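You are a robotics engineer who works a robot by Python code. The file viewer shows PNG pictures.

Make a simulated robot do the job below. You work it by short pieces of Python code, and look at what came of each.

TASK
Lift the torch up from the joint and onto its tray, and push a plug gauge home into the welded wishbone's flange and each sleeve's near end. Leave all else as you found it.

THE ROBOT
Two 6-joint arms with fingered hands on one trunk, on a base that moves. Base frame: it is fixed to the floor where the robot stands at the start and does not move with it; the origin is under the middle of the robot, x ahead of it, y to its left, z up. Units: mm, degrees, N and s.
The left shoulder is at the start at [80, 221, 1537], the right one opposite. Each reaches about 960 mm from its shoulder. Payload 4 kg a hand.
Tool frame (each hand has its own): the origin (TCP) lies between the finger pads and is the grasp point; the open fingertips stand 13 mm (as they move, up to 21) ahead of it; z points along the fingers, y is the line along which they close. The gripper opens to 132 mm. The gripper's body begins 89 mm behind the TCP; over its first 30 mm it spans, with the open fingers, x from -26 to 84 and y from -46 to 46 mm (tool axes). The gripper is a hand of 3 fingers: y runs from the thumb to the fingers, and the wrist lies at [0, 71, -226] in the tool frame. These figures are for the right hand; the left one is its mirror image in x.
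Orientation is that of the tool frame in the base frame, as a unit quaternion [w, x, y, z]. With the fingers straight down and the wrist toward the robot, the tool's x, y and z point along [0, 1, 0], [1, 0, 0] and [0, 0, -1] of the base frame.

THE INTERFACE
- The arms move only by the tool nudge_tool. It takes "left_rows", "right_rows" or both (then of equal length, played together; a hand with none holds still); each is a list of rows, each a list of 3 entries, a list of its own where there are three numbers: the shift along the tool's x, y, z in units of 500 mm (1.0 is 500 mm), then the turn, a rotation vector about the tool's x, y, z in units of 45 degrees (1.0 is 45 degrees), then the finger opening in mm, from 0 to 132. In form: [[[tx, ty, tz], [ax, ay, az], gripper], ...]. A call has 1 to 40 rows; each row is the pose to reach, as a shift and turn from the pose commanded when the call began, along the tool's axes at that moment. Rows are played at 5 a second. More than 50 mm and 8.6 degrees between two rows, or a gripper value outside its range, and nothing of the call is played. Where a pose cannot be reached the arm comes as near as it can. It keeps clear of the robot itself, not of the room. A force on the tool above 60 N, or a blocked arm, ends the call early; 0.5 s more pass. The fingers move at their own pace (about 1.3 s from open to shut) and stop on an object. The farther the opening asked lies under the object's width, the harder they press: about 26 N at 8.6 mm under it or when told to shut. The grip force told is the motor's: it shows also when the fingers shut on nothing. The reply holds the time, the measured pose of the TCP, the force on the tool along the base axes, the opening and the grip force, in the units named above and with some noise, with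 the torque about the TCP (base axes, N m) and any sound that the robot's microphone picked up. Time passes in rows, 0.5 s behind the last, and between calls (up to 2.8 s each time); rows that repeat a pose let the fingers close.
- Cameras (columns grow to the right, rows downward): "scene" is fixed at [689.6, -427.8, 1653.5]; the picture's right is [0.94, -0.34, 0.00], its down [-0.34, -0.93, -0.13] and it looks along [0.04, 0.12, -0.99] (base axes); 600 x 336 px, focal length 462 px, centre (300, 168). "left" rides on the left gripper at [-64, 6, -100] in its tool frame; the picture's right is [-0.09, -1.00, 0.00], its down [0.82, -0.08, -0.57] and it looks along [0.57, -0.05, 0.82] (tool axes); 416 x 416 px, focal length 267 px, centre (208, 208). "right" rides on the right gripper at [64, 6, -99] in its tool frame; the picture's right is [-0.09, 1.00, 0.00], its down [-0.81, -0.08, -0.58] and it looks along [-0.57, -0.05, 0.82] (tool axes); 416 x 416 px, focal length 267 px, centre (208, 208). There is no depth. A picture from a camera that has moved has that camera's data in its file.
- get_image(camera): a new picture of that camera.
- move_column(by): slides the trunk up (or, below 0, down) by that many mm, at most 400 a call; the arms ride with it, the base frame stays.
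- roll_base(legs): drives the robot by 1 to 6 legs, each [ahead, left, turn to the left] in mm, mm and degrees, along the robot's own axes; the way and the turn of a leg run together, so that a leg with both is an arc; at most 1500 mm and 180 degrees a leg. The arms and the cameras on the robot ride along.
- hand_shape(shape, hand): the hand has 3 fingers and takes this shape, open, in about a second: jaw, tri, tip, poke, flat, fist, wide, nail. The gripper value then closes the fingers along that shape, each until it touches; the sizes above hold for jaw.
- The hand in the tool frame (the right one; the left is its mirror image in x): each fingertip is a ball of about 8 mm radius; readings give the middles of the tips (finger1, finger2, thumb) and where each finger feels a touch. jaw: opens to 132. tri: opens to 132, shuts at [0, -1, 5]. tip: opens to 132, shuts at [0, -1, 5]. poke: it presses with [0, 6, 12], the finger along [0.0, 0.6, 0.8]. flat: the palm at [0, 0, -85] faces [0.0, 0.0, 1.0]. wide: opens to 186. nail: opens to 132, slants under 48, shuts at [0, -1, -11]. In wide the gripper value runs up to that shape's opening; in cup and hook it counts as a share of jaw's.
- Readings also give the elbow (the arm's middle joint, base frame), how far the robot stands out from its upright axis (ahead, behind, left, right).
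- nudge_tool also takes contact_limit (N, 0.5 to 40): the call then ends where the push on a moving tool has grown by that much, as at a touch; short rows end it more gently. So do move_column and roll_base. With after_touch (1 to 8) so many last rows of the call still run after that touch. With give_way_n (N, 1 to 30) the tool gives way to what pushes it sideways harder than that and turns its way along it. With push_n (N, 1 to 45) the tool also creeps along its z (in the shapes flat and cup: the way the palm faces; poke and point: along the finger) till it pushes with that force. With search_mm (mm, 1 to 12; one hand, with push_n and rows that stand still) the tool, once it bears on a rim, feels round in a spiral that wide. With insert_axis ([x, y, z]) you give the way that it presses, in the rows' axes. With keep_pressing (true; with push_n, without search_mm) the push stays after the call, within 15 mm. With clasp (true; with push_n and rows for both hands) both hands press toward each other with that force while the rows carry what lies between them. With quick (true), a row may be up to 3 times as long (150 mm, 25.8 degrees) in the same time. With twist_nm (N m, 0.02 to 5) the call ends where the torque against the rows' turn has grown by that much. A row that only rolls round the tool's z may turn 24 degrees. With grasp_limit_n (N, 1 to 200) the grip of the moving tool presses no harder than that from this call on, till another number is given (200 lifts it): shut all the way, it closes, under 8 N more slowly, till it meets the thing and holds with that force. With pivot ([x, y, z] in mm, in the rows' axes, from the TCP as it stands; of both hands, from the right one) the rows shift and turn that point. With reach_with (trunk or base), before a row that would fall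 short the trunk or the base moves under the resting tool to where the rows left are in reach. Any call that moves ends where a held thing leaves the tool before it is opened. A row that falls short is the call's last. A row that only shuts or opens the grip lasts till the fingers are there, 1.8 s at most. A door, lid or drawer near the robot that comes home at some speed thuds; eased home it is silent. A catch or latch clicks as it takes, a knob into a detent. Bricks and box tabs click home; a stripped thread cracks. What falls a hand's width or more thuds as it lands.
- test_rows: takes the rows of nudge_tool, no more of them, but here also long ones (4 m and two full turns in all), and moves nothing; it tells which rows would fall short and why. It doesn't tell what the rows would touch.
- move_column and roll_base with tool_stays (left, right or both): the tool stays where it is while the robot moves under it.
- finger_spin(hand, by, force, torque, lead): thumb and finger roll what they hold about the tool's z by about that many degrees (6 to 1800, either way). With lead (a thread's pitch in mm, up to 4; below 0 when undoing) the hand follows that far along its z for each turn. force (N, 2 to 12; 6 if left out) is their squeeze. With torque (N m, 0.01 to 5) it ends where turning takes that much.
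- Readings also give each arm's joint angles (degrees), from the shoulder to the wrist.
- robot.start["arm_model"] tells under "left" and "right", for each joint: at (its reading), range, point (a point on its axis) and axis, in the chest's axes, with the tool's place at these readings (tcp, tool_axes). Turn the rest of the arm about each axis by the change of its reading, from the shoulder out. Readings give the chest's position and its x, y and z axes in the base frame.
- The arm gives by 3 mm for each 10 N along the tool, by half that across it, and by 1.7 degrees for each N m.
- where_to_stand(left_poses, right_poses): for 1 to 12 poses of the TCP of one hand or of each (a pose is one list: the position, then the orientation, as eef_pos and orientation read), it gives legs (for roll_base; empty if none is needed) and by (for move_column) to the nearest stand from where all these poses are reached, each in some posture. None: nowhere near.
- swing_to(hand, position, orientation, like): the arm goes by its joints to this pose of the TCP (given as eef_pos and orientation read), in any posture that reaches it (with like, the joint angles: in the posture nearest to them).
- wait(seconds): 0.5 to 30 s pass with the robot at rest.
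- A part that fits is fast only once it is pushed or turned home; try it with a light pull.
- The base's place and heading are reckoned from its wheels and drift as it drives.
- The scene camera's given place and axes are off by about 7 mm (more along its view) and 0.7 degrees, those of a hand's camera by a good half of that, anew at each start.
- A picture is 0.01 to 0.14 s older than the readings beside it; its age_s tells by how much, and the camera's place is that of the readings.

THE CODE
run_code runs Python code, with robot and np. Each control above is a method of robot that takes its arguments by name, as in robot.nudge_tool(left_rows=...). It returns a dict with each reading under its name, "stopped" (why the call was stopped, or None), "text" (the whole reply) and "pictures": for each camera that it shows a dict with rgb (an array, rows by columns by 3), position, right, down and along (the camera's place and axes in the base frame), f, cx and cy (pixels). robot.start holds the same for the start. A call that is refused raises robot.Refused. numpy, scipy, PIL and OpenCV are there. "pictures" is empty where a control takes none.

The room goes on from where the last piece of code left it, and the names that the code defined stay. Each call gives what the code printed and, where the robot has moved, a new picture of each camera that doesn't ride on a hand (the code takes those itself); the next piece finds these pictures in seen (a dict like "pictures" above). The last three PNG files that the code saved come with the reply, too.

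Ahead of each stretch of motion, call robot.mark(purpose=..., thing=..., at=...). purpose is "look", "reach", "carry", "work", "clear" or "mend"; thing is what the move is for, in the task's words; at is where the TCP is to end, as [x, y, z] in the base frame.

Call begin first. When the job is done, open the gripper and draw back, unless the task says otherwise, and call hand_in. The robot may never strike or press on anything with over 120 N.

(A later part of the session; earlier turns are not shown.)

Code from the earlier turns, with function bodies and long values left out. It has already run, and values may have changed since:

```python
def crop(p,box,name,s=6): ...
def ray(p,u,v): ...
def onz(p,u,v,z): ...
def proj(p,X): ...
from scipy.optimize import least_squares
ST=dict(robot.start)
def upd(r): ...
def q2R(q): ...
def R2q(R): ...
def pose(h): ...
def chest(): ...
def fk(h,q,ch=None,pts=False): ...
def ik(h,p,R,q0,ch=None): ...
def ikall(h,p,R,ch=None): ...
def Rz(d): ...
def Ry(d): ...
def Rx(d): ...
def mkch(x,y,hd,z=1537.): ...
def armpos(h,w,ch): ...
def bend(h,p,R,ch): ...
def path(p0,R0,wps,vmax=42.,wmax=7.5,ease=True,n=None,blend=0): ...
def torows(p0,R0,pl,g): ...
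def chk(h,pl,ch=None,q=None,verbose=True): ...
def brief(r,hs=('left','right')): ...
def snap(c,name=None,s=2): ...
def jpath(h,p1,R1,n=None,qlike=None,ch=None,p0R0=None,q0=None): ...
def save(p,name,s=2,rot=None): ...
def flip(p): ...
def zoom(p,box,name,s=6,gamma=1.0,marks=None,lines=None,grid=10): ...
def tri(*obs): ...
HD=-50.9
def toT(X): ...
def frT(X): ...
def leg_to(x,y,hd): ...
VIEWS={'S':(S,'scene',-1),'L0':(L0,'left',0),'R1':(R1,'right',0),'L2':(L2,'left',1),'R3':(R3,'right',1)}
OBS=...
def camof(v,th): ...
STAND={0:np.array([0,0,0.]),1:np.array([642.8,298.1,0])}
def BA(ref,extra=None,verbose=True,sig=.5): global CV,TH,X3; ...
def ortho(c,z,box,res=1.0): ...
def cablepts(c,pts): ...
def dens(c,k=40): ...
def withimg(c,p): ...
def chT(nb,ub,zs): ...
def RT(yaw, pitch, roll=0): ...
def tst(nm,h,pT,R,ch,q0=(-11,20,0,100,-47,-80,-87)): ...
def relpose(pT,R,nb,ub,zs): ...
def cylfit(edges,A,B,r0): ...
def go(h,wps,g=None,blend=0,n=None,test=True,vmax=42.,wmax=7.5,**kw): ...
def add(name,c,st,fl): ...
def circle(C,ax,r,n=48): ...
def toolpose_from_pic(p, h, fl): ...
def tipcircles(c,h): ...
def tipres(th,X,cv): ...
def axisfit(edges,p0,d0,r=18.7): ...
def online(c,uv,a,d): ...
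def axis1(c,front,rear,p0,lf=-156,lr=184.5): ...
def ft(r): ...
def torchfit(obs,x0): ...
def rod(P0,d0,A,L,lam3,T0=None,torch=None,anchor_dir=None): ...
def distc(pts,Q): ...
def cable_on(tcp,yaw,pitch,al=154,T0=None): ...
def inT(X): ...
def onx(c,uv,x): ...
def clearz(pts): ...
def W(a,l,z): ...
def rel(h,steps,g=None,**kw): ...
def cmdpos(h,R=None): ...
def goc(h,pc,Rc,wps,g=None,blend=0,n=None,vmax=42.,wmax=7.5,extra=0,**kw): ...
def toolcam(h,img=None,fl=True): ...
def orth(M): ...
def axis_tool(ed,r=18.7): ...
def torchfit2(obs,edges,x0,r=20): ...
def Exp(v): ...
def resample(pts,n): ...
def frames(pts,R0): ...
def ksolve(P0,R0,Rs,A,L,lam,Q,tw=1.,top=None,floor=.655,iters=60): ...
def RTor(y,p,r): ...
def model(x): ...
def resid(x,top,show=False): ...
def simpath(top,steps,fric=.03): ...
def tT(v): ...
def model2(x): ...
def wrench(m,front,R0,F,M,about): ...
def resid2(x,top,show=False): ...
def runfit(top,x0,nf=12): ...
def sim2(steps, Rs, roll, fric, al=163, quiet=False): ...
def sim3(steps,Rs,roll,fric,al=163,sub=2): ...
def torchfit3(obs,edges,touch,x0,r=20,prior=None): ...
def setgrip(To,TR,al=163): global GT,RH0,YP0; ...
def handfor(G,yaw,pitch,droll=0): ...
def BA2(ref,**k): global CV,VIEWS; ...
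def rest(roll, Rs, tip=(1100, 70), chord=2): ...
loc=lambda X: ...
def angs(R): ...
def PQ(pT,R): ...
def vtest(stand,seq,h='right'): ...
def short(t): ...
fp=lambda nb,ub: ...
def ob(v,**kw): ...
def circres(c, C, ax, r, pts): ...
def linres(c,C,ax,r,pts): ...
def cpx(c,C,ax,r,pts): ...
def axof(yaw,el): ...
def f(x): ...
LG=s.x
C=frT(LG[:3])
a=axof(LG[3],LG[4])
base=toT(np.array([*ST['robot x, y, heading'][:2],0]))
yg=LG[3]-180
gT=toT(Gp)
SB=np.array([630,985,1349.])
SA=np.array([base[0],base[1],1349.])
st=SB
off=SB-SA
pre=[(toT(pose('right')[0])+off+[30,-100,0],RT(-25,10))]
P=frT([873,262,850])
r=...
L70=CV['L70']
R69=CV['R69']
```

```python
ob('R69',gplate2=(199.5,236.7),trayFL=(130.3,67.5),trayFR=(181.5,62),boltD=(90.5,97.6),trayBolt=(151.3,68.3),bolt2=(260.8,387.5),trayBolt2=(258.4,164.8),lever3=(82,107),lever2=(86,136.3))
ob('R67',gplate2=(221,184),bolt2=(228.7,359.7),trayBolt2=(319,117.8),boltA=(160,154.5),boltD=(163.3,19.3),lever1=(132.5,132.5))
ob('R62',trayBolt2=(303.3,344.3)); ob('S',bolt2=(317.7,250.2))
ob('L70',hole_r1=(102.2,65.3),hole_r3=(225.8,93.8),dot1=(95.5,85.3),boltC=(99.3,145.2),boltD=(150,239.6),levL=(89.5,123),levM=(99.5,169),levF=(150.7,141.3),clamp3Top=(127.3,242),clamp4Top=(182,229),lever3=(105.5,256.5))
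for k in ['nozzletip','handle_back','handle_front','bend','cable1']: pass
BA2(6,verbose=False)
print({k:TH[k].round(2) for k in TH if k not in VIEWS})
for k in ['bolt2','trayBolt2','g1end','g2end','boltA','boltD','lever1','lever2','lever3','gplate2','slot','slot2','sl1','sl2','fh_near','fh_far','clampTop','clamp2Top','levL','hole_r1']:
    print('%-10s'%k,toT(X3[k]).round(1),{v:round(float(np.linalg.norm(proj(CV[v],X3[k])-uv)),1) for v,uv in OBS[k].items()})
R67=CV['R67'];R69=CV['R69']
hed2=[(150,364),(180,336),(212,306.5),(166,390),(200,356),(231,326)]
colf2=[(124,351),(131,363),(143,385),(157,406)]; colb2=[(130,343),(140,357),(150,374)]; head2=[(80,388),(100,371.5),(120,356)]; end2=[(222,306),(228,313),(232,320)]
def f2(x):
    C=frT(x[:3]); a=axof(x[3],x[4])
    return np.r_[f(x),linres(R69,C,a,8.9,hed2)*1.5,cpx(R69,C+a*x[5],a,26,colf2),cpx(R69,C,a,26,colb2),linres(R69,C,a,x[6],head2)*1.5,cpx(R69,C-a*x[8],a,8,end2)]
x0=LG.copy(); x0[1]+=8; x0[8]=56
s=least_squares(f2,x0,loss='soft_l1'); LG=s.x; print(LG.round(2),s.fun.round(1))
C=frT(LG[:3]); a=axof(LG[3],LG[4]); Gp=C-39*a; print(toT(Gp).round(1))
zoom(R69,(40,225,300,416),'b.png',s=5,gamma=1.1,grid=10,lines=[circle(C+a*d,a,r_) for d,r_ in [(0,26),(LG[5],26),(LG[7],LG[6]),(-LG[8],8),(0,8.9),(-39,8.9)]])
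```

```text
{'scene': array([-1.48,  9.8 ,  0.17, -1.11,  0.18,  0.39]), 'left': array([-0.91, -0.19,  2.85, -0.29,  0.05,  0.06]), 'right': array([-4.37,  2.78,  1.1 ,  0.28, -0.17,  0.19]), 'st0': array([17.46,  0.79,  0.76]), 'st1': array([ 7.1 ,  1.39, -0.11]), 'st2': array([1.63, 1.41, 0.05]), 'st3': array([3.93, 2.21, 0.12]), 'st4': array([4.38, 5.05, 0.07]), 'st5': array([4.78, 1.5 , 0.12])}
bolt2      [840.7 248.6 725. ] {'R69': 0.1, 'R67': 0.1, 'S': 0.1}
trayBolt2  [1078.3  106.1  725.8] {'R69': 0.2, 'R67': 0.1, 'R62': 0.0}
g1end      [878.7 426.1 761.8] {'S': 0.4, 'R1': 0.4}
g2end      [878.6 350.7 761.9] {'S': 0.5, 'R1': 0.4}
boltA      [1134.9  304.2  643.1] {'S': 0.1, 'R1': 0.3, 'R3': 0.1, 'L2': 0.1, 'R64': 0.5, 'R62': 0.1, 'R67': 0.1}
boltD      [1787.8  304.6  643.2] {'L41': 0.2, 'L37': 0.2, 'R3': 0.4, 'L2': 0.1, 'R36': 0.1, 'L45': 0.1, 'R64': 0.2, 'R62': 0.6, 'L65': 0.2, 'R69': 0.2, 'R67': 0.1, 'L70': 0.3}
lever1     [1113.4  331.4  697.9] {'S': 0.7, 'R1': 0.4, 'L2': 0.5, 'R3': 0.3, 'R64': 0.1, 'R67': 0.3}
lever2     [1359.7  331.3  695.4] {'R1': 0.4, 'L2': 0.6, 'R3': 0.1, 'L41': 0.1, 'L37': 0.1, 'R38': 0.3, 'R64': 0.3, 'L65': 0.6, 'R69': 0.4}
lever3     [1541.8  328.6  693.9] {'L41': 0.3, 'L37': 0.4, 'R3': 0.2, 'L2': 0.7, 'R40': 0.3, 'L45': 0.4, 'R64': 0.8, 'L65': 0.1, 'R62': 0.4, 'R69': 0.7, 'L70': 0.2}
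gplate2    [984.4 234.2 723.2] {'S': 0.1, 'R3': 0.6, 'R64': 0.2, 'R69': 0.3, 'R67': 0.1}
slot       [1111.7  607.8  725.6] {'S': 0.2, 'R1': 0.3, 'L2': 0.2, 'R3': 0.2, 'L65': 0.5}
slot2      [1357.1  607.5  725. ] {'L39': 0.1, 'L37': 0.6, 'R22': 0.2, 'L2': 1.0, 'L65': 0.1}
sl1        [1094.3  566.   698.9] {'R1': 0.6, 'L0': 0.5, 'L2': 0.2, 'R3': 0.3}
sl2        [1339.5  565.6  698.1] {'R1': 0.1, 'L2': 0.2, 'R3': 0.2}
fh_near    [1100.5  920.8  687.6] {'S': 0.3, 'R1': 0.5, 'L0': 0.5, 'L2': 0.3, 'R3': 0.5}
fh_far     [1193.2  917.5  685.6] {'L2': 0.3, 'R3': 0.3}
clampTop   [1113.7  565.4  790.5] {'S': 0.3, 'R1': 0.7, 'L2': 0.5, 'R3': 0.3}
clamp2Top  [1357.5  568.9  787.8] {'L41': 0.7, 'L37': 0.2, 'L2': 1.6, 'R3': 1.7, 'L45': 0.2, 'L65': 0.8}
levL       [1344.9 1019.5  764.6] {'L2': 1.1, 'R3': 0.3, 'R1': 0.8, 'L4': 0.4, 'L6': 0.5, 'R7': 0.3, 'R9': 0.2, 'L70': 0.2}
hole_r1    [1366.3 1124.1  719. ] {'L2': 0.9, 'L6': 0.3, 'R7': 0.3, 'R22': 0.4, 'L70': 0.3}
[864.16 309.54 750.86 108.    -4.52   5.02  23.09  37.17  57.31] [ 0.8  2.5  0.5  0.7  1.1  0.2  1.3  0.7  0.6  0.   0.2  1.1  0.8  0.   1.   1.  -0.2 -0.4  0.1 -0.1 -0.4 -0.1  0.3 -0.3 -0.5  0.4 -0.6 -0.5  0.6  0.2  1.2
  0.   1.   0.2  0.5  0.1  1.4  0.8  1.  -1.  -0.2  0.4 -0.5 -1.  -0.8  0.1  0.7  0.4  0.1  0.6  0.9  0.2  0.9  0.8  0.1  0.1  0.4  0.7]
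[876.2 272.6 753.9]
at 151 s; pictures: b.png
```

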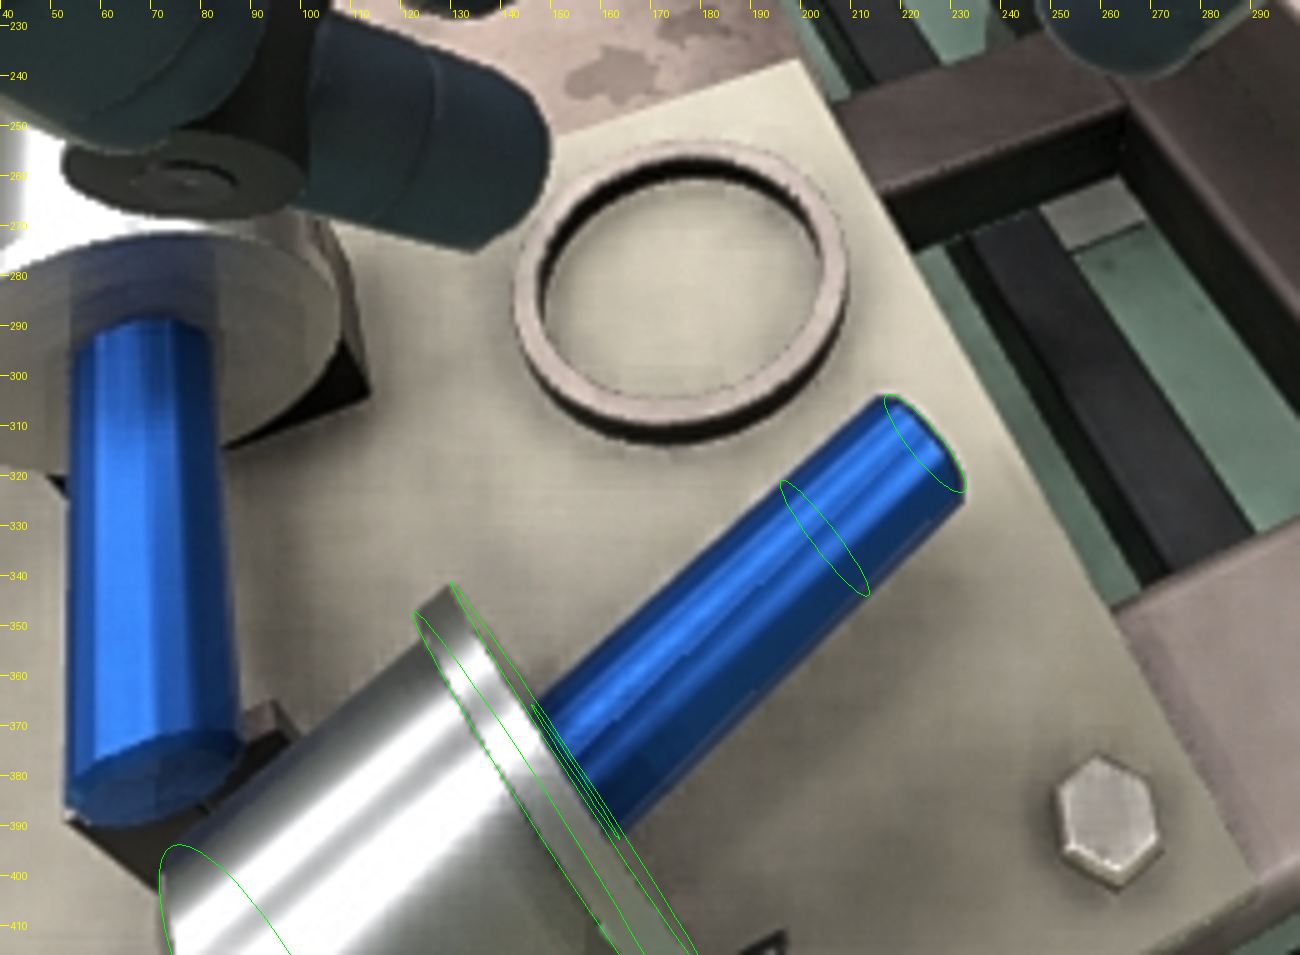

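```python
Rg=RT(LG[3]-180,0); Pg=Gp+[0,0,4.5]+0.5*Rg[:,1]
robot.mark(purpose='mend',thing='plug gauge',at=Pg.tolist())
r=go('right',[(Pg+[0,0,48],Rg)],vmax=14,wmax=6.5,g=52)
if r:
    add('R71','right',6,True)
    zoom(CV['R71'],(0,0,416,416),'a.png',s=2.6,gamma=1.1,grid=20,lines=[circle(C+a*d,a,r_) for d,r_ in [(0,26),(LG[5],26),(LG[7],LG[6]),(-LG[8],8),(0,8.9),(-39,8.9)]],marks=[X3[k] for k in ['gplate2','bolt2','trayBolt2']])
```

```text
t 154.1 stopped: None
right [763.5, -508.0, 807.6] [0.003, 0.878, 0.479, 0.001] F [-0.6, 0.2, 0.1] T [0.0, -0.02, 0.0] w 51.8 0.1 q [65.0, 23.1, 0.0, 75.9, -40.2, -101.1, -90.3]
base [1172.9, 132.5, -50.7] chest [1172.5, 128.7, 1349.1]
  > right joints allow a turn about the tool's z of: [20.0, -80.0]
TCP in table frame [875.8 272.1 807.6] tips [[11.9, 34.7, 5.0], [-12.1, 34.7, 4.6], [0.4, -35.1, 4.8]]
pic 71 right [ 802.1 -456.7  905.5] [-0.353 -0.455 -0.818]
at 154 s; pictures: scene, a.png
```

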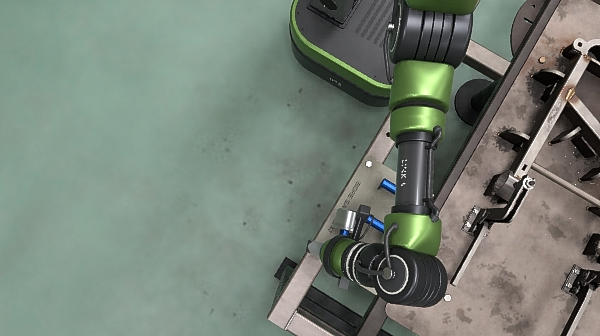

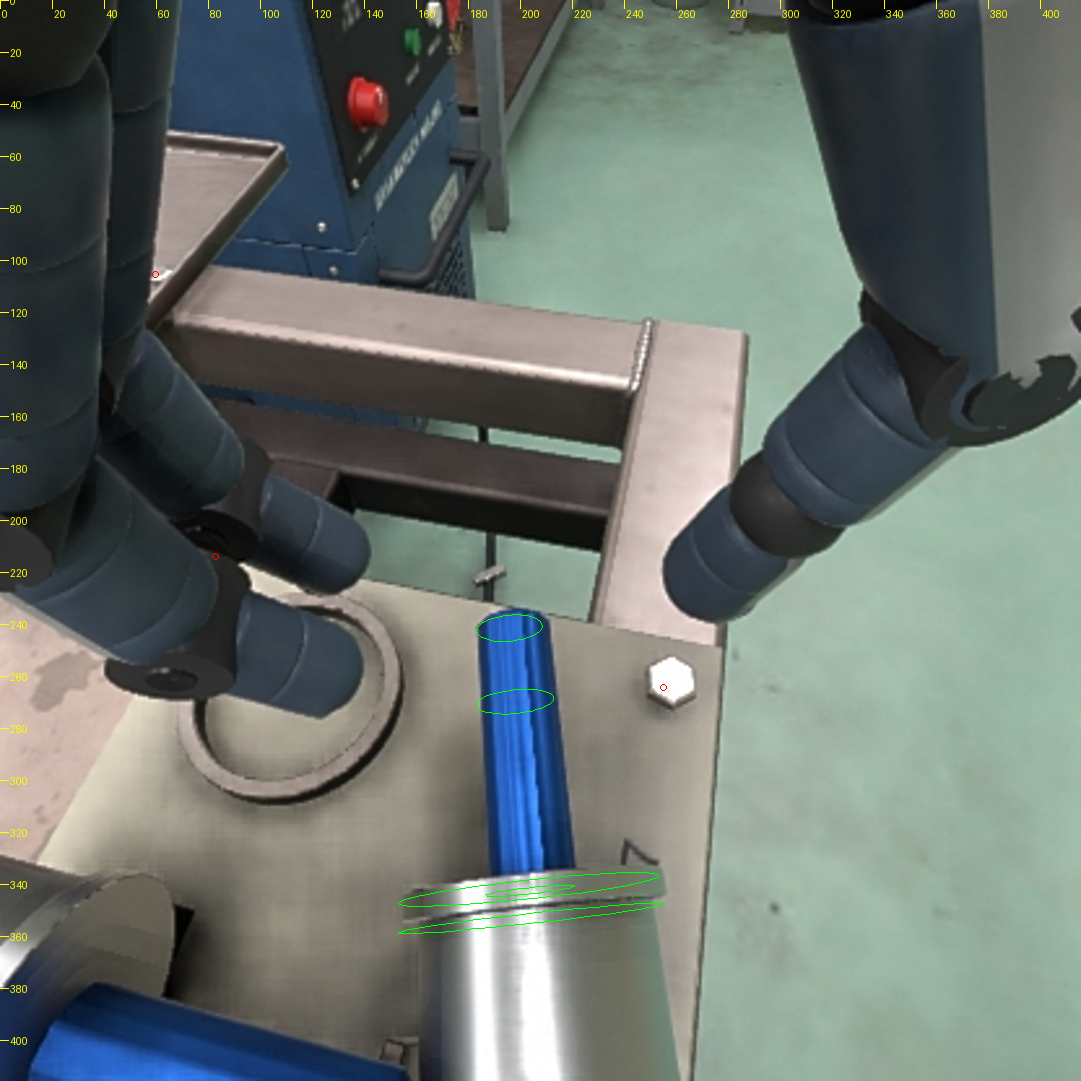

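```python
ob('R71',bolt2=(258.5,261.5),shelfFR=(278.7,248.5),trayNR=(109.3,56.5)); ob('R67',shelfFR=(258.3,386.5)); ob('R69',shelfFR=(291,402)); 
ob('R64',trayNR=(352,220))
BA2(6,verbose=False)
print({k:TH[k].round(2) for k in TH if k not in VIEWS or k in('R71','R69','R67')})
for k in ['bolt2','shelfFR','trayNR','g1end','g2end','sl1','sl2','fh_near','fh_far']:
    print('%-10s'%k,toT(X3[k]).round(1),{v:round(float(np.linalg.norm(proj(CV[v],X3[k])-uv)),1) for v,uv in OBS[k].items()})
R67=CV['R67'];R69=CV['R69'];R71=CV['R71']
hed3=[(184,250),(186,290),(188.5,330),(213,250),(217,290),(221,328)]; head3=[(161,370),(161.5,410),(253,370),(260,410)]; colf3=[(180,350.5),(205,347.7),(235,345.3)]
def f3(x):
    C=frT(x[:3]); a=axof(x[3],x[4])
    return np.r_[f2(x),linres(R71,C,a,8.9,hed3)*4,linres(R71,C,a,x[6],head3)*3,cpx(R71,C+a*x[5],a,26,colf3)]
s=least_squares(f3,LG,loss='soft_l1'); LG=s.x; print(LG.round(2),s.fun[-13:].round(1))
C=frT(LG[:3]); a=axof(LG[3],LG[4]); Gp=C-39*a; print(toT(Gp).round(1))
print('cmd',toT(cmdpos('right')).round(1))
zoom(R71,(130,215,290,416),'b.png',s=5,gamma=1.1,grid=10,lines=[circle(C+a*d,a,r_) for d,r_ in [(0,26),(LG[5],26),(LG[7],LG[6]),(-LG[8],8),(0,8.9),(-39,8.9)]])
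```

```text
{'scene': array([-1.76,  9.81,  0.19, -1.12,  0.19,  0.41]), 'left': array([-0.93,  0.05,  2.73, -0.28,  0.05,  0.05]), 'right': array([-4.8 ,  2.59,  0.95,  0.28, -0.16,  0.18]), 'st0': array([17.85,  2.71,  0.7 ]), 'st1': array([ 7.52,  2.15, -0.15]), 'st2': array([1.82, 1.86, 0.02]), 'st3': array([4.16, 2.77, 0.07]), 'st4': array([4.72, 5.67, 0.01]), 'st5': array([5.54, 2.12, 0.05]), 'R67': array([-0.13,  0.17, -0.09,  0.04,  0.06, -0.  ]), 'R69': array([-0.3 , -0.26, -0.24,  0.08,  0.18, -0.03]), 'R71': array([ 0.22,  0.19, -0.08,  0.01, -0.04, -0.  ])}
bolt2      [839.1 249.3 731.3] {'R69': 0.0, 'R67': 0.1, 'S': 0.2, 'R71': 0.1}
shelfFR    [825.4 235.5 729.2] {'R71': 0.5, 'R67': 0.1, 'R69': 0.6}
trayNR     [1064.5    1.   730.8] {'R71': 0.1, 'R64': 0.2}
g1end      [877.9 426.2 761.8] {'S': 0.5, 'R1': 0.5}
g2end      [877.7 350.9 762. ] {'S': 0.5, 'R1': 0.4}
sl1        [1093.8  565.9  698.9] {'R1': 0.6, 'L0': 0.5, 'L2': 0.2, 'R3': 0.3}
sl2        [1339.   565.3  698. ] {'R1': 0.1, 'L2': 0.2, 'R3': 0.2}
fh_near    [1100.5  920.9  687.3] {'S': 0.3, 'R1': 0.5, 'L0': 0.5, 'L2': 0.3, 'R3': 0.5}
fh_far     [1193.1  917.4  685.4] {'L2': 0.3, 'R3': 0.3}
[863.13 309.21 752.46 107.71  -4.39   4.66  22.66  36.97  56.86] [-0.2 -0.4 -1.6  0.1 -0.5 -0.6  0.4 -0.2 -1.5 -0.2  0.3  0.2  0. ]
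[875.  272.2 755.4]
cmd [875.4 272.1 807.6]
at 154 s; pictures: scene, b.png
```

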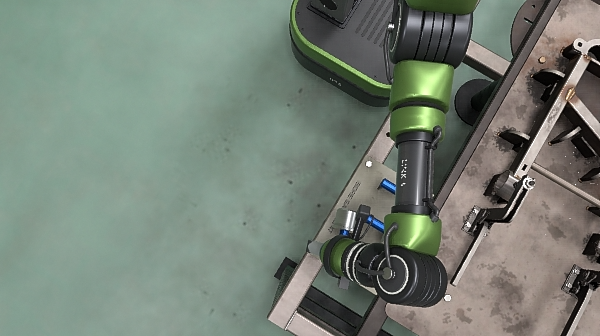

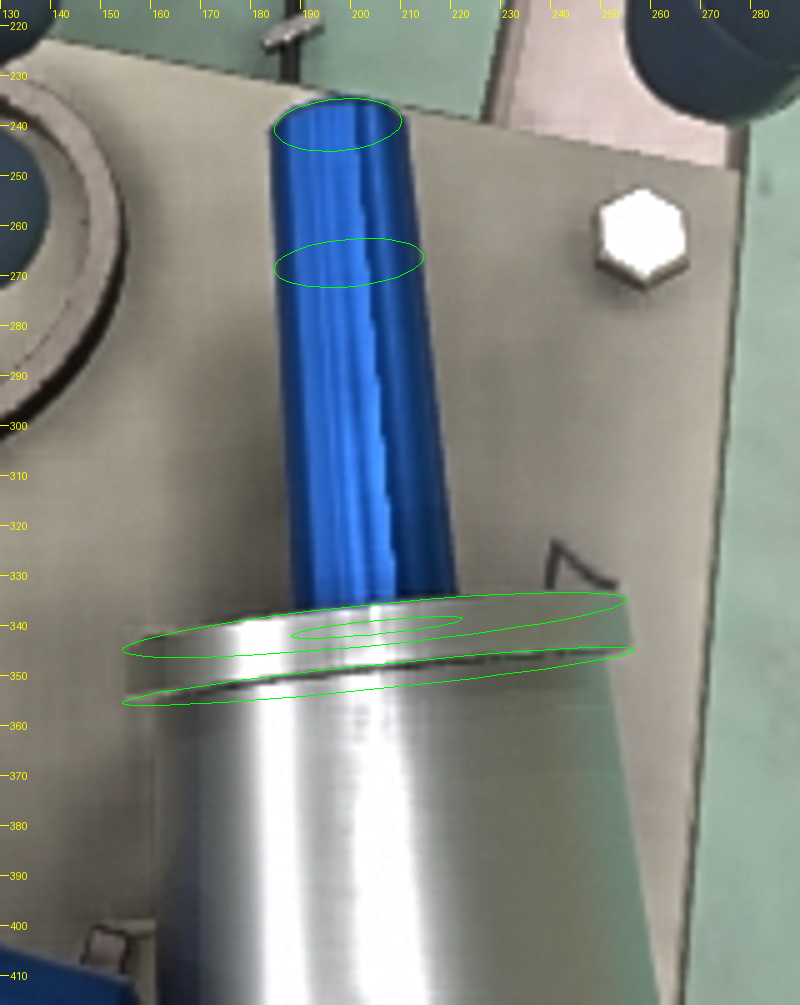

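```python
Rg=RT(LG[3]-180,0); Pg=Gp+[0,0,3.8]+0.3*Rg[:,1]
robot.mark(purpose='mend',thing='plug gauge',at=Pg.tolist())
r=go('right',[(Pg,Rg)],vmax=10,g=40,contact_limit=5)
if r:
    add('R72','right',6,True)
    zoom(CV['R72'],(0,100,416,416),'a.png',s=3,gamma=1.1,grid=20,lines=[circle(C+a*d,a,r_) for d,r_ in [(0,26),(LG[5],26),(LG[7],LG[6]),(-LG[8],8),(0,8.9),(-39,8.9)]],marks=[X3[k] for k in ['gplate2','bolt2','trayBolt2']])
```

```text
t 156.6 stopped: None
right [764.4, -509.2, 758.7] [-0.002, 0.88, 0.475, -0.001] F [-0.5, -0.4, 0.3] T [0.02, -0.02, 0.03] w 40.5 0.0 q [64.7, 23.5, 0.0, 66.9, -39.8, -95.3, -84.3]
base [1172.9, 132.5, -50.7] chest [1172.5, 128.8, 1349.1]
  > right joints allow a turn about the tool's z of: [40.0, -80.0]
TCP in table frame [877.3 272.1 758.7] tips [[12.3, 28.3, 5.4], [-12.1, 29.1, 5.0], [0.1, -28.9, 4.4]]
pic 72 right [ 803.4 -457.8  857.4] [-0.359 -0.448 -0.819]
at 157 s; pictures: scene, a.png
```

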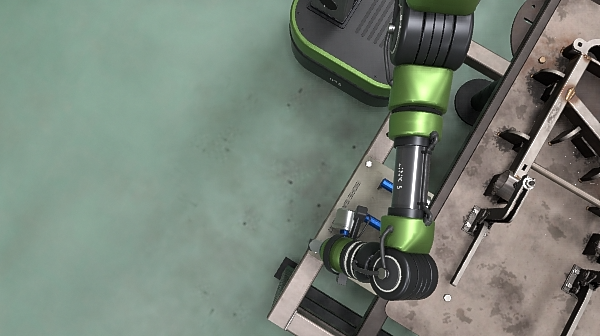

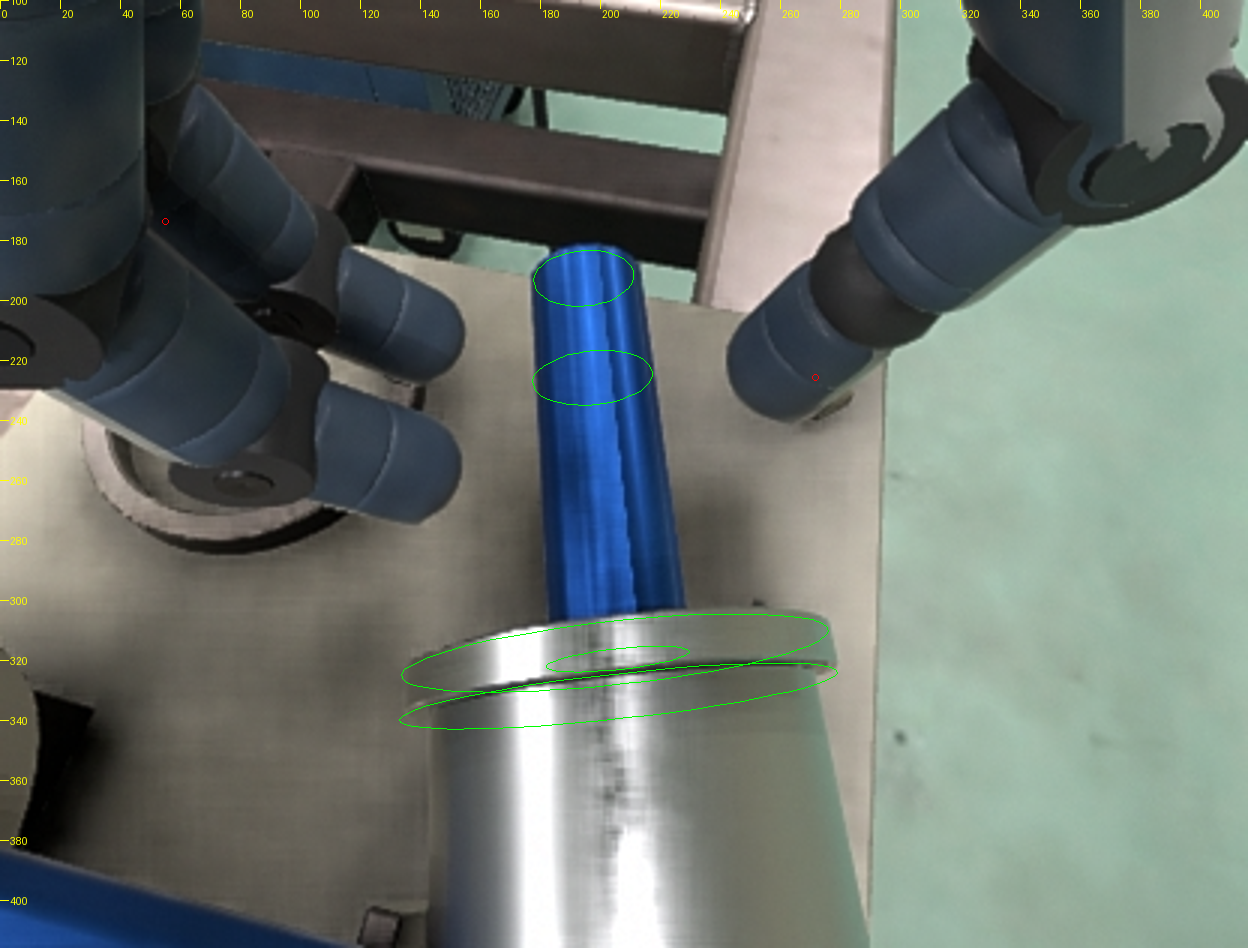

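```python
robot.mark(purpose='mend',thing='plug gauge',at=Pg.tolist())
r=rel('right',[(0,-1.3,0)]*5,g=[30,24,19,12,0],grasp_limit_n=11); ft(r)
add('R73','right',6,True)
zoom(CV['R73'],(0,100,416,416),'a.png',s=3,gamma=1.1,grid=20,lines=[circle(C+a*d,a,r_) for d,r_ in [(0,26),(LG[5],26),(LG[7],LG[6]),(-LG[8],8),(0,8.9),(-39,8.9)]])
```

```text
t 159.5 stopped: None
right [762.4, -507.7, 760.1] [-0.001, 0.881, 0.474, 0.0] F [1.1, 0.4, 0.0] T [-0.01, 0.03, 0.01] w 19.1 10.7 q [65.0, 23.5, 0.0, 67.0, -39.8, -95.2, -84.6]
base [1172.9, 132.5, -50.7] chest [1172.4, 128.6, 1349.1]
  > right_touch: [[11.7, 9.6, 4.0], [-11.0, 8.9, 2.5], [0.1, -8.2, 2.7]]
  > right joints allow a turn about the tool's z of: [40.0, -80.0]
TCP in table frame [874.8 271.5 760.1] tips [[12.6, 15.4, 3.9], [-12.7, 14.3, 4.9], [0.2, -15.6, 2.3]]
T-frame F [0.383 1.106 0.   ] T [-0.03   0.011  0.01 ] | tool F [ 0.94   0.698 -0.   ] T [ 0.02  -0.025 -0.01 ]
pic 73 right [ 802.3 -457.   858.8] [-0.362 -0.447 -0.818]
at 159 s; pictures: scene, a.png
```

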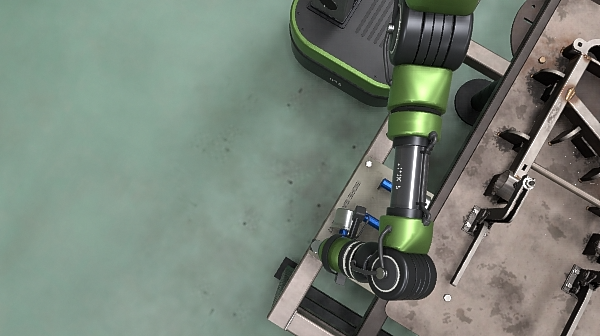

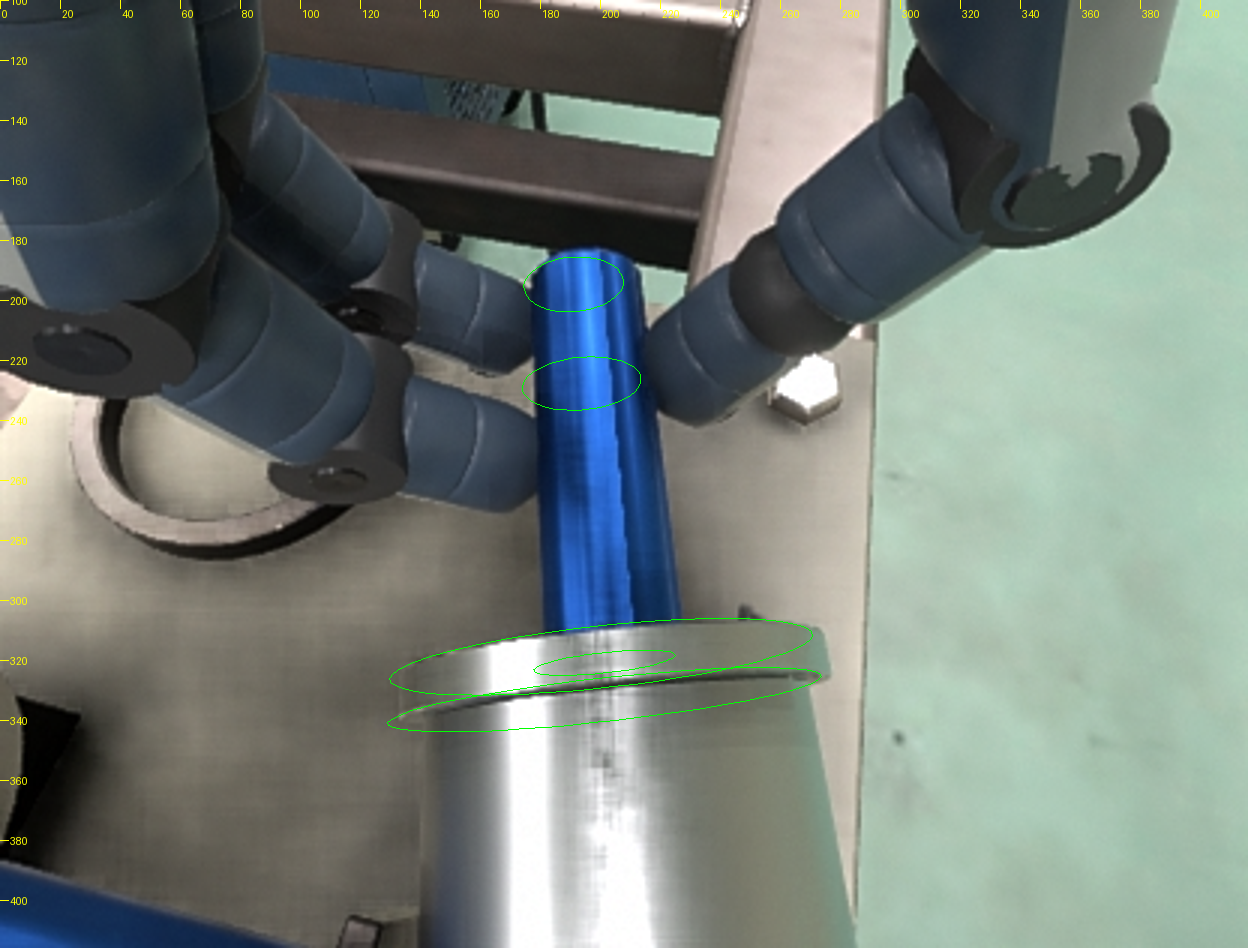

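```python
robot.mark(purpose='mend',thing='plug gauge',at=(pose('right')[0]+[0,0,52]).tolist())
zs_=[3,8,14,20,26,32,38,43,47,50,52]
r=rel('right',[(0,0,-z_) for z_ in zs_],g=0); ft(r)
add('R74','right',6,True)
zoom(CV['R74'],(0,100,416,416),'a.png',s=3,gamma=1.1,grid=20)
```

```text
t 161.9 stopped: None
right [762.9, -506.9, 812.1] [-0.001, 0.88, 0.474, 0.0] F [0.7, 1.5, -1.5] T [-0.03, -0.01, -0.01] w 16.6 11.4 q [64.9, 23.2, 0.0, 76.3, -40.7, -102.0, -90.4]
base [1172.9, 132.5, -50.7] chest [1172.4, 128.6, 1349.1]
  > right_touch: [[7.4, 8.2, 8.9], [-9.1, 9.1, 2.3], [-1.4, -7.1, 3.2]]
  > right joints allow a turn about the tool's z of: [20.0, -80.0]
TCP in table frame [874.5 272.4 812.1] tips [[11.7, 12.2, 4.1], [-12.4, 14.2, 4.8], [0.0, -13.1, 2.2]]
T-frame F [-0.723  1.489 -1.5  ] T [-0.011 -0.03  -0.01 ] | tool F [ 1.636 -0.238  1.502] T [-0.025 -0.02   0.01 ]
pic 74 right [ 803.8 -456.6  909.8] [-0.36  -0.448 -0.818]
at 162 s; pictures: scene, a.png
```

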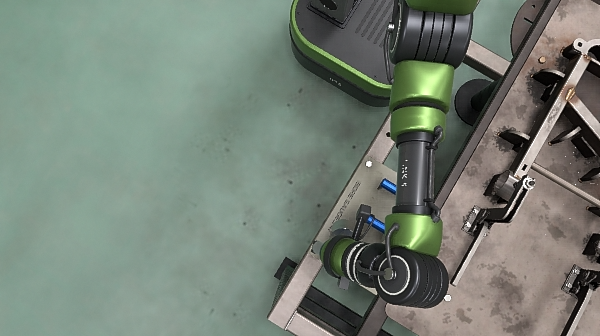

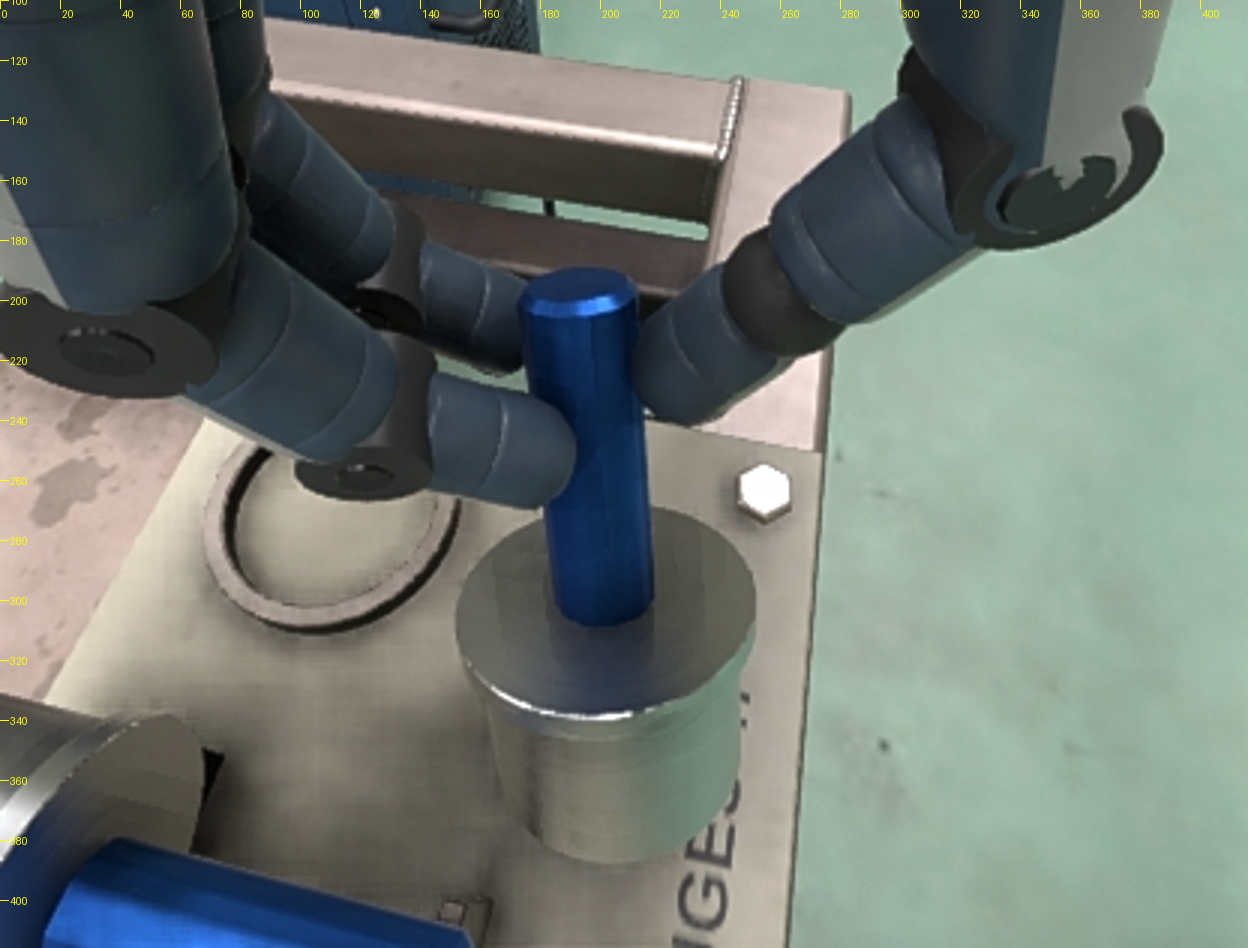

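```python
R74=CV['R74']
zoom(R74,(140,180,270,395),'a.png',s=6,gamma=.8,grid=5)
```

```text
at 162 s; pictures: a.png
```

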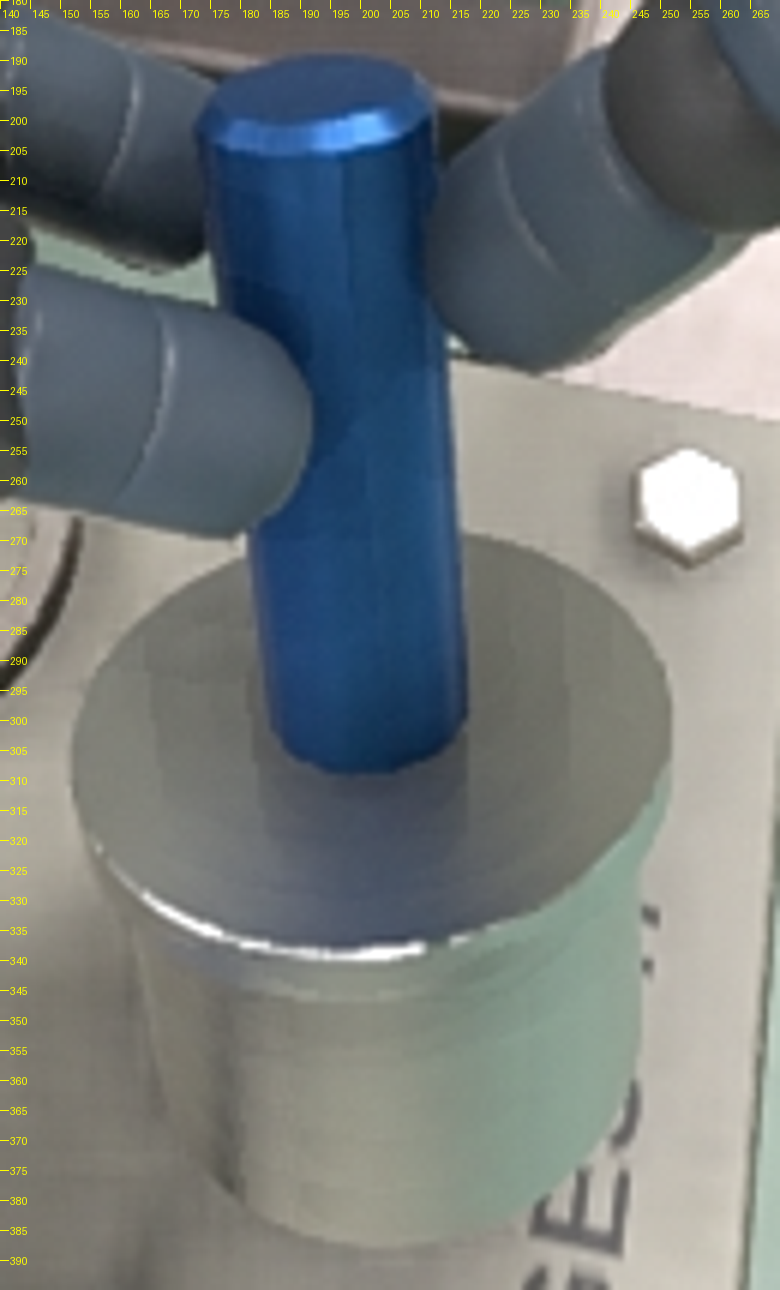

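```python
def gfit(c,x0,col=(),hed=(),top=(),hb=(),head=(),nose=(),show=None,box=None,s_=6):
    # x: collar-back centre in the tool frame, axis (toward the nose) as a tool-frame vector
    pp,RR=pose('right')
    def g(x):
        a_=np.array(x0[3:],float); a_/=np.linalg.norm(a_); e1=np.cross(a_,[0,1,0]); e1/=np.linalg.norm(e1); v=a_+x[3]*e1+x[4]*np.cross(e1,a_)
        return pp+RR@x[:3],RR@(v/np.linalg.norm(v))
    def f(x):
        C,a=g(x); o=[]
        if len(col): o.append(cpx(c,C,a,26,col))
        if len(hed): o.append(linres(c,C,a,8.9,hed)*2)
        if len(top): o.append(cpx(c,C-57*a,a,7.4,top))
        if len(hb): o.append(cpx(c,C,a,8.9,hb))
        if len(head): o.append(linres(c,C,a,23,head)*1.5)
        if len(nose): o.append(cpx(c,C+35.5*a,a,23,nose)*.4)
        return np.concatenate(o)
    s=least_squares(f,[*x0[:3],0,0],loss='soft_l1'); C,a=g(s.x)
    Ct,at=RR.T@(C-pp),RR.T@a
    print('tool: collar',Ct.round(1),'axis',at.round(3),'| T: collar',toT(C).round(1),'axis',toT(a).round(3),'nose',toT(C+37*a).round(1),'rms %.2f'%np.sqrt((s.fun**2).mean()))
    if show: zoom(c,box,show,s=s_,gamma=.8,grid=5,lines=[circle(C+a*d,a,r_) for d,r_ in [(0,26),(5,26),(35.5,23),(-57,7.4),(0,8.9)]])
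    return Ct,at
GC,GA=gfit(R74,[15,0,40,.4,0,.9],col=[(152,305),(156,290),(167,279.5),(178,274),(222,269.7),(238,276),(249,288),(252,302),(245,316),(230,329.5),(212,337),(195,338.7),(175,335),(160,326)],
 hed=[(173.3,208),(176,230),(181.5,272),(184.5,295),(213,205),(214.5,240),(216.5,270),(218,295)],top=[(176,195),(184,190.5),(195,189),(206,191.5),(205,198),(194,200.5),(182,199.5)],hb=[(187,304),(193,307.8),(200,309),(209,307),(215,303)],
 head=[(162,336),(166,358),(246.7,330),(246.5,350)],nose=[(175,376),(187,385),(203,388),(222,383.5),(238,371)],show='a.png',box=(140,180,270,395))
print('alpha',np.degrees(np.arctan2(GA[0],GA[2])),'side',np.degrees(np.arcsin(GA[1])))
pp,RR=pose('right'); Cn=pp+RR@(GC+36*GA); an=RR@GA; print('lowest nose z',Cn[2]-23*np.sqrt(1-an[2]**2))
```

```text
tool: collar [20.5  0.6 43.2] axis [ 0.544 -0.013  0.839] | T: collar [868.8 292.  768.9] axis [-0.177  0.515 -0.838] nose [862.2 311.1 737.9] rms 0.45
alpha 32.96743496539603 side -0.7181247656124989
lowest nose z 726.1526859966972
at 162 s; pictures: a.png
```

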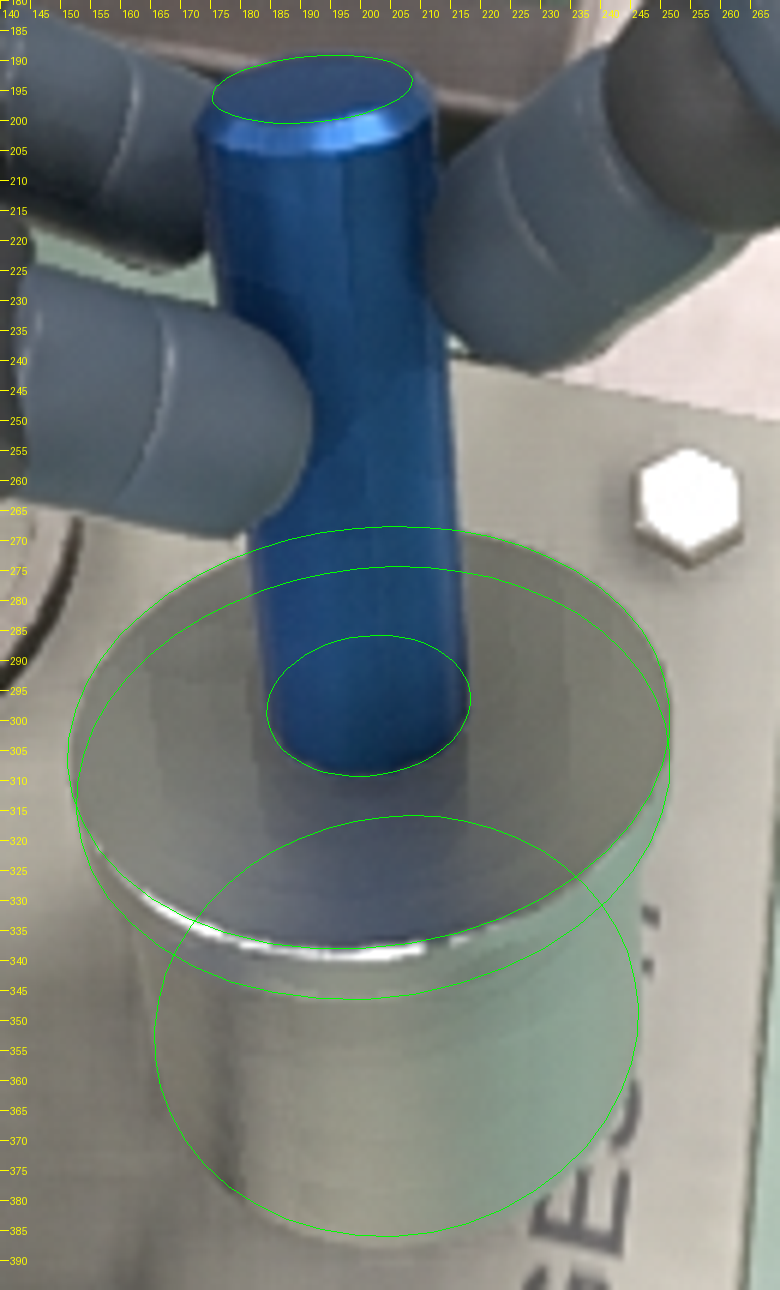

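```python
pp,RR=pose('right'); y0=angs(RR)[0]; Gt=np.array([-4,0,3.5]); G=pp+RR@Gt
R1=RT(y0+6,12); R2=RT(y0+18,31)
P2=G+[0,0,7]-R2@Gt
robot.mark(purpose='mend',thing='plug gauge',at=(P2-[0,0,7]).tolist())
r=go('right',[(G+[0,0,8]-R1@Gt,R1),(P2,R2)],g=0,vmax=6,wmax=4.5)
if r:
    ft(r); add('R75','right',6,True); pp,RR=pose('right'); C=pp+RR@GC; a=RR@GA
    zoom(CV['R75'],(140,180,270,395),'a.png',s=6,gamma=.8,grid=5,lines=[circle(C+a*d,a,r_) for d,r_ in [(0,26),(35.5,23),(-57,7.4)]])
```

```text
t 164.3 stopped: None
right [759.9, -505.7, 818.6] [0.161, 0.766, 0.585, -0.211] F [1.3, -0.3, 0.5] T [0.12, -0.03, -0.04] w 13.1 11.3 q [68.5, 1.7, 0.0, 100.8, -34.8, -67.5, -89.3]
base [1172.9, 132.5, -50.7] chest [1172.9, 129.5, 1349.2]
  > right_touch: [[7.1, 9.9, 12.0], [-9.0, 10.4, 4.0], [-2.0, -7.2, 3.5]]
  > right joints allow a turn about the tool's z of: [100.0, -60.0]
TCP in table frame [871.7 270.8 818.6] tips [[11.9, 11.6, 3.5], [-12.0, 14.9, 5.8], [-0.1, -12.9, 3.4]]
T-frame F [1.053 0.82  0.5  ] T [ 0.099  0.074 -0.04 ] | tool F [-0.211  1.333 -0.457] T [0.023 0.124 0.033]
pic 75 right [ 794.1 -404.6  869.5] [-0.291 -0.864 -0.41 ]
at 164 s; pictures: scene, a.png
```

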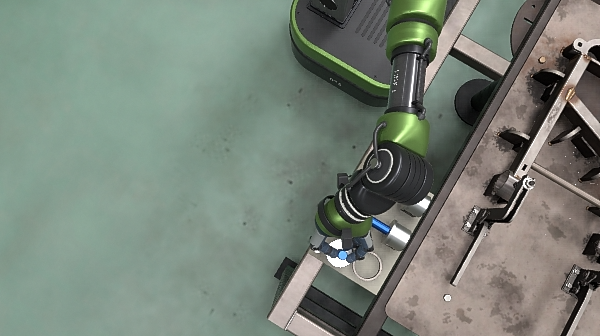

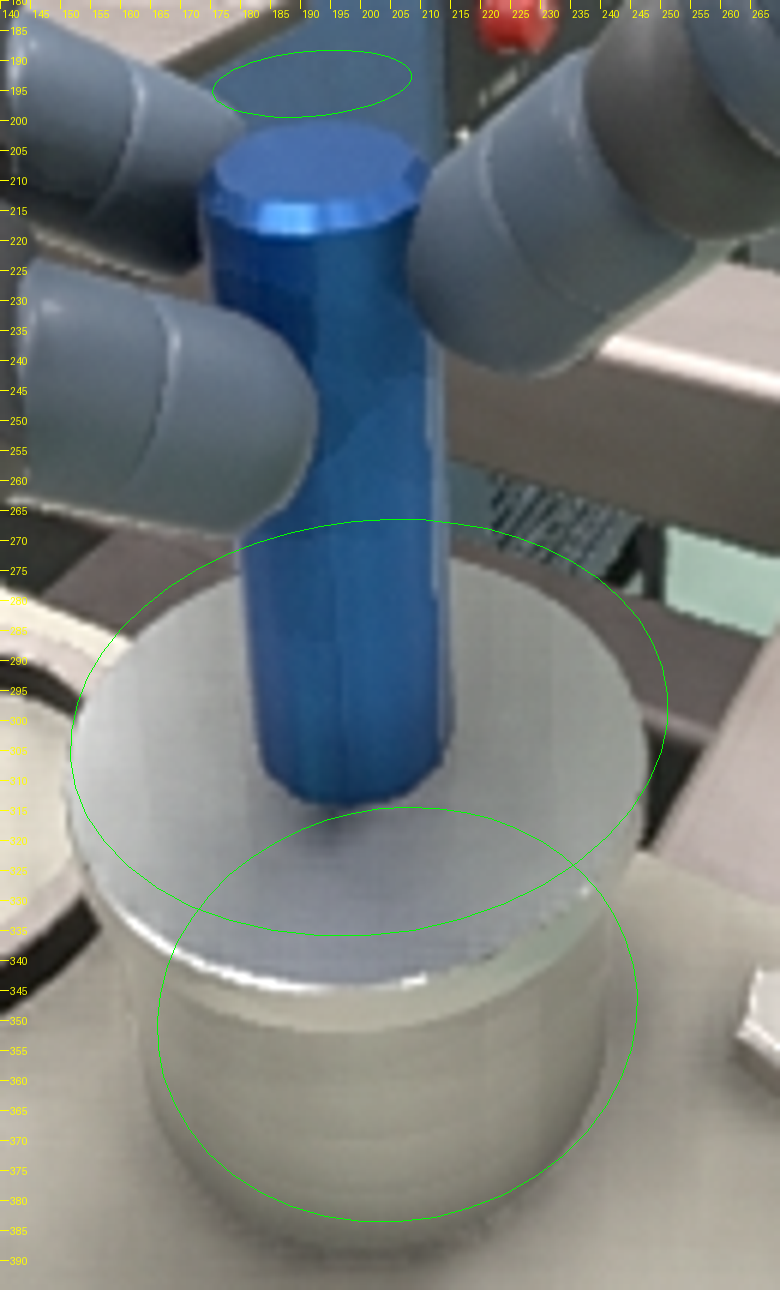

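```python
R75=CV['R75']
GC,GA=gfit(R75,[22,0,49,.5,0,.85],col=[(151,312),(155,296),(166,284),(177,277.5),(220,274),(236,282),(245,294),(248,308),(241,323),(228,336),(210,343),(193,344.5),(173,340),(159,331)],
 hed=[(174,220),(175.5,229),(180,275),(182.5,300),(213,245),(214,270),(215.5,298)],top=[(176,208),(184,202.5),(194,200.5),(205,202.5),(209.5,207),(204,211.5),(192,213.5),(181,212.5)],hb=[(185,308.5),(190,312.5),(197,314),(206,312.5),(213,307)],
 head=[(162,345),(164.5,360),(241.5,338),(241,355)],nose=[(172,376),(185,386),(200,389),(218,385.5),(233,374)],show='a.png',box=(140,180,270,395))
pp,RR=pose('right'); print('alpha',np.degrees(np.arctan2(GA[0],GA[2])))
Sn=withimg(CV['S'],seen['scene'])
zoom(Sn,(310,225,400,290),'b.png',s=12,gamma=1,grid=5,marks=[pp+RR@(GC-57*GA)])
```

```text
tool: collar [22.1  2.  49.6] axis [0.511 0.009 0.859] | T: collar [877.  266.8 764.7] axis [ 0.007  0.004 -1.   ] nose [877.3 266.9 727.7] rms 0.50
alpha 30.759765149481886
at 164 s; pictures: a.png, b.png
```

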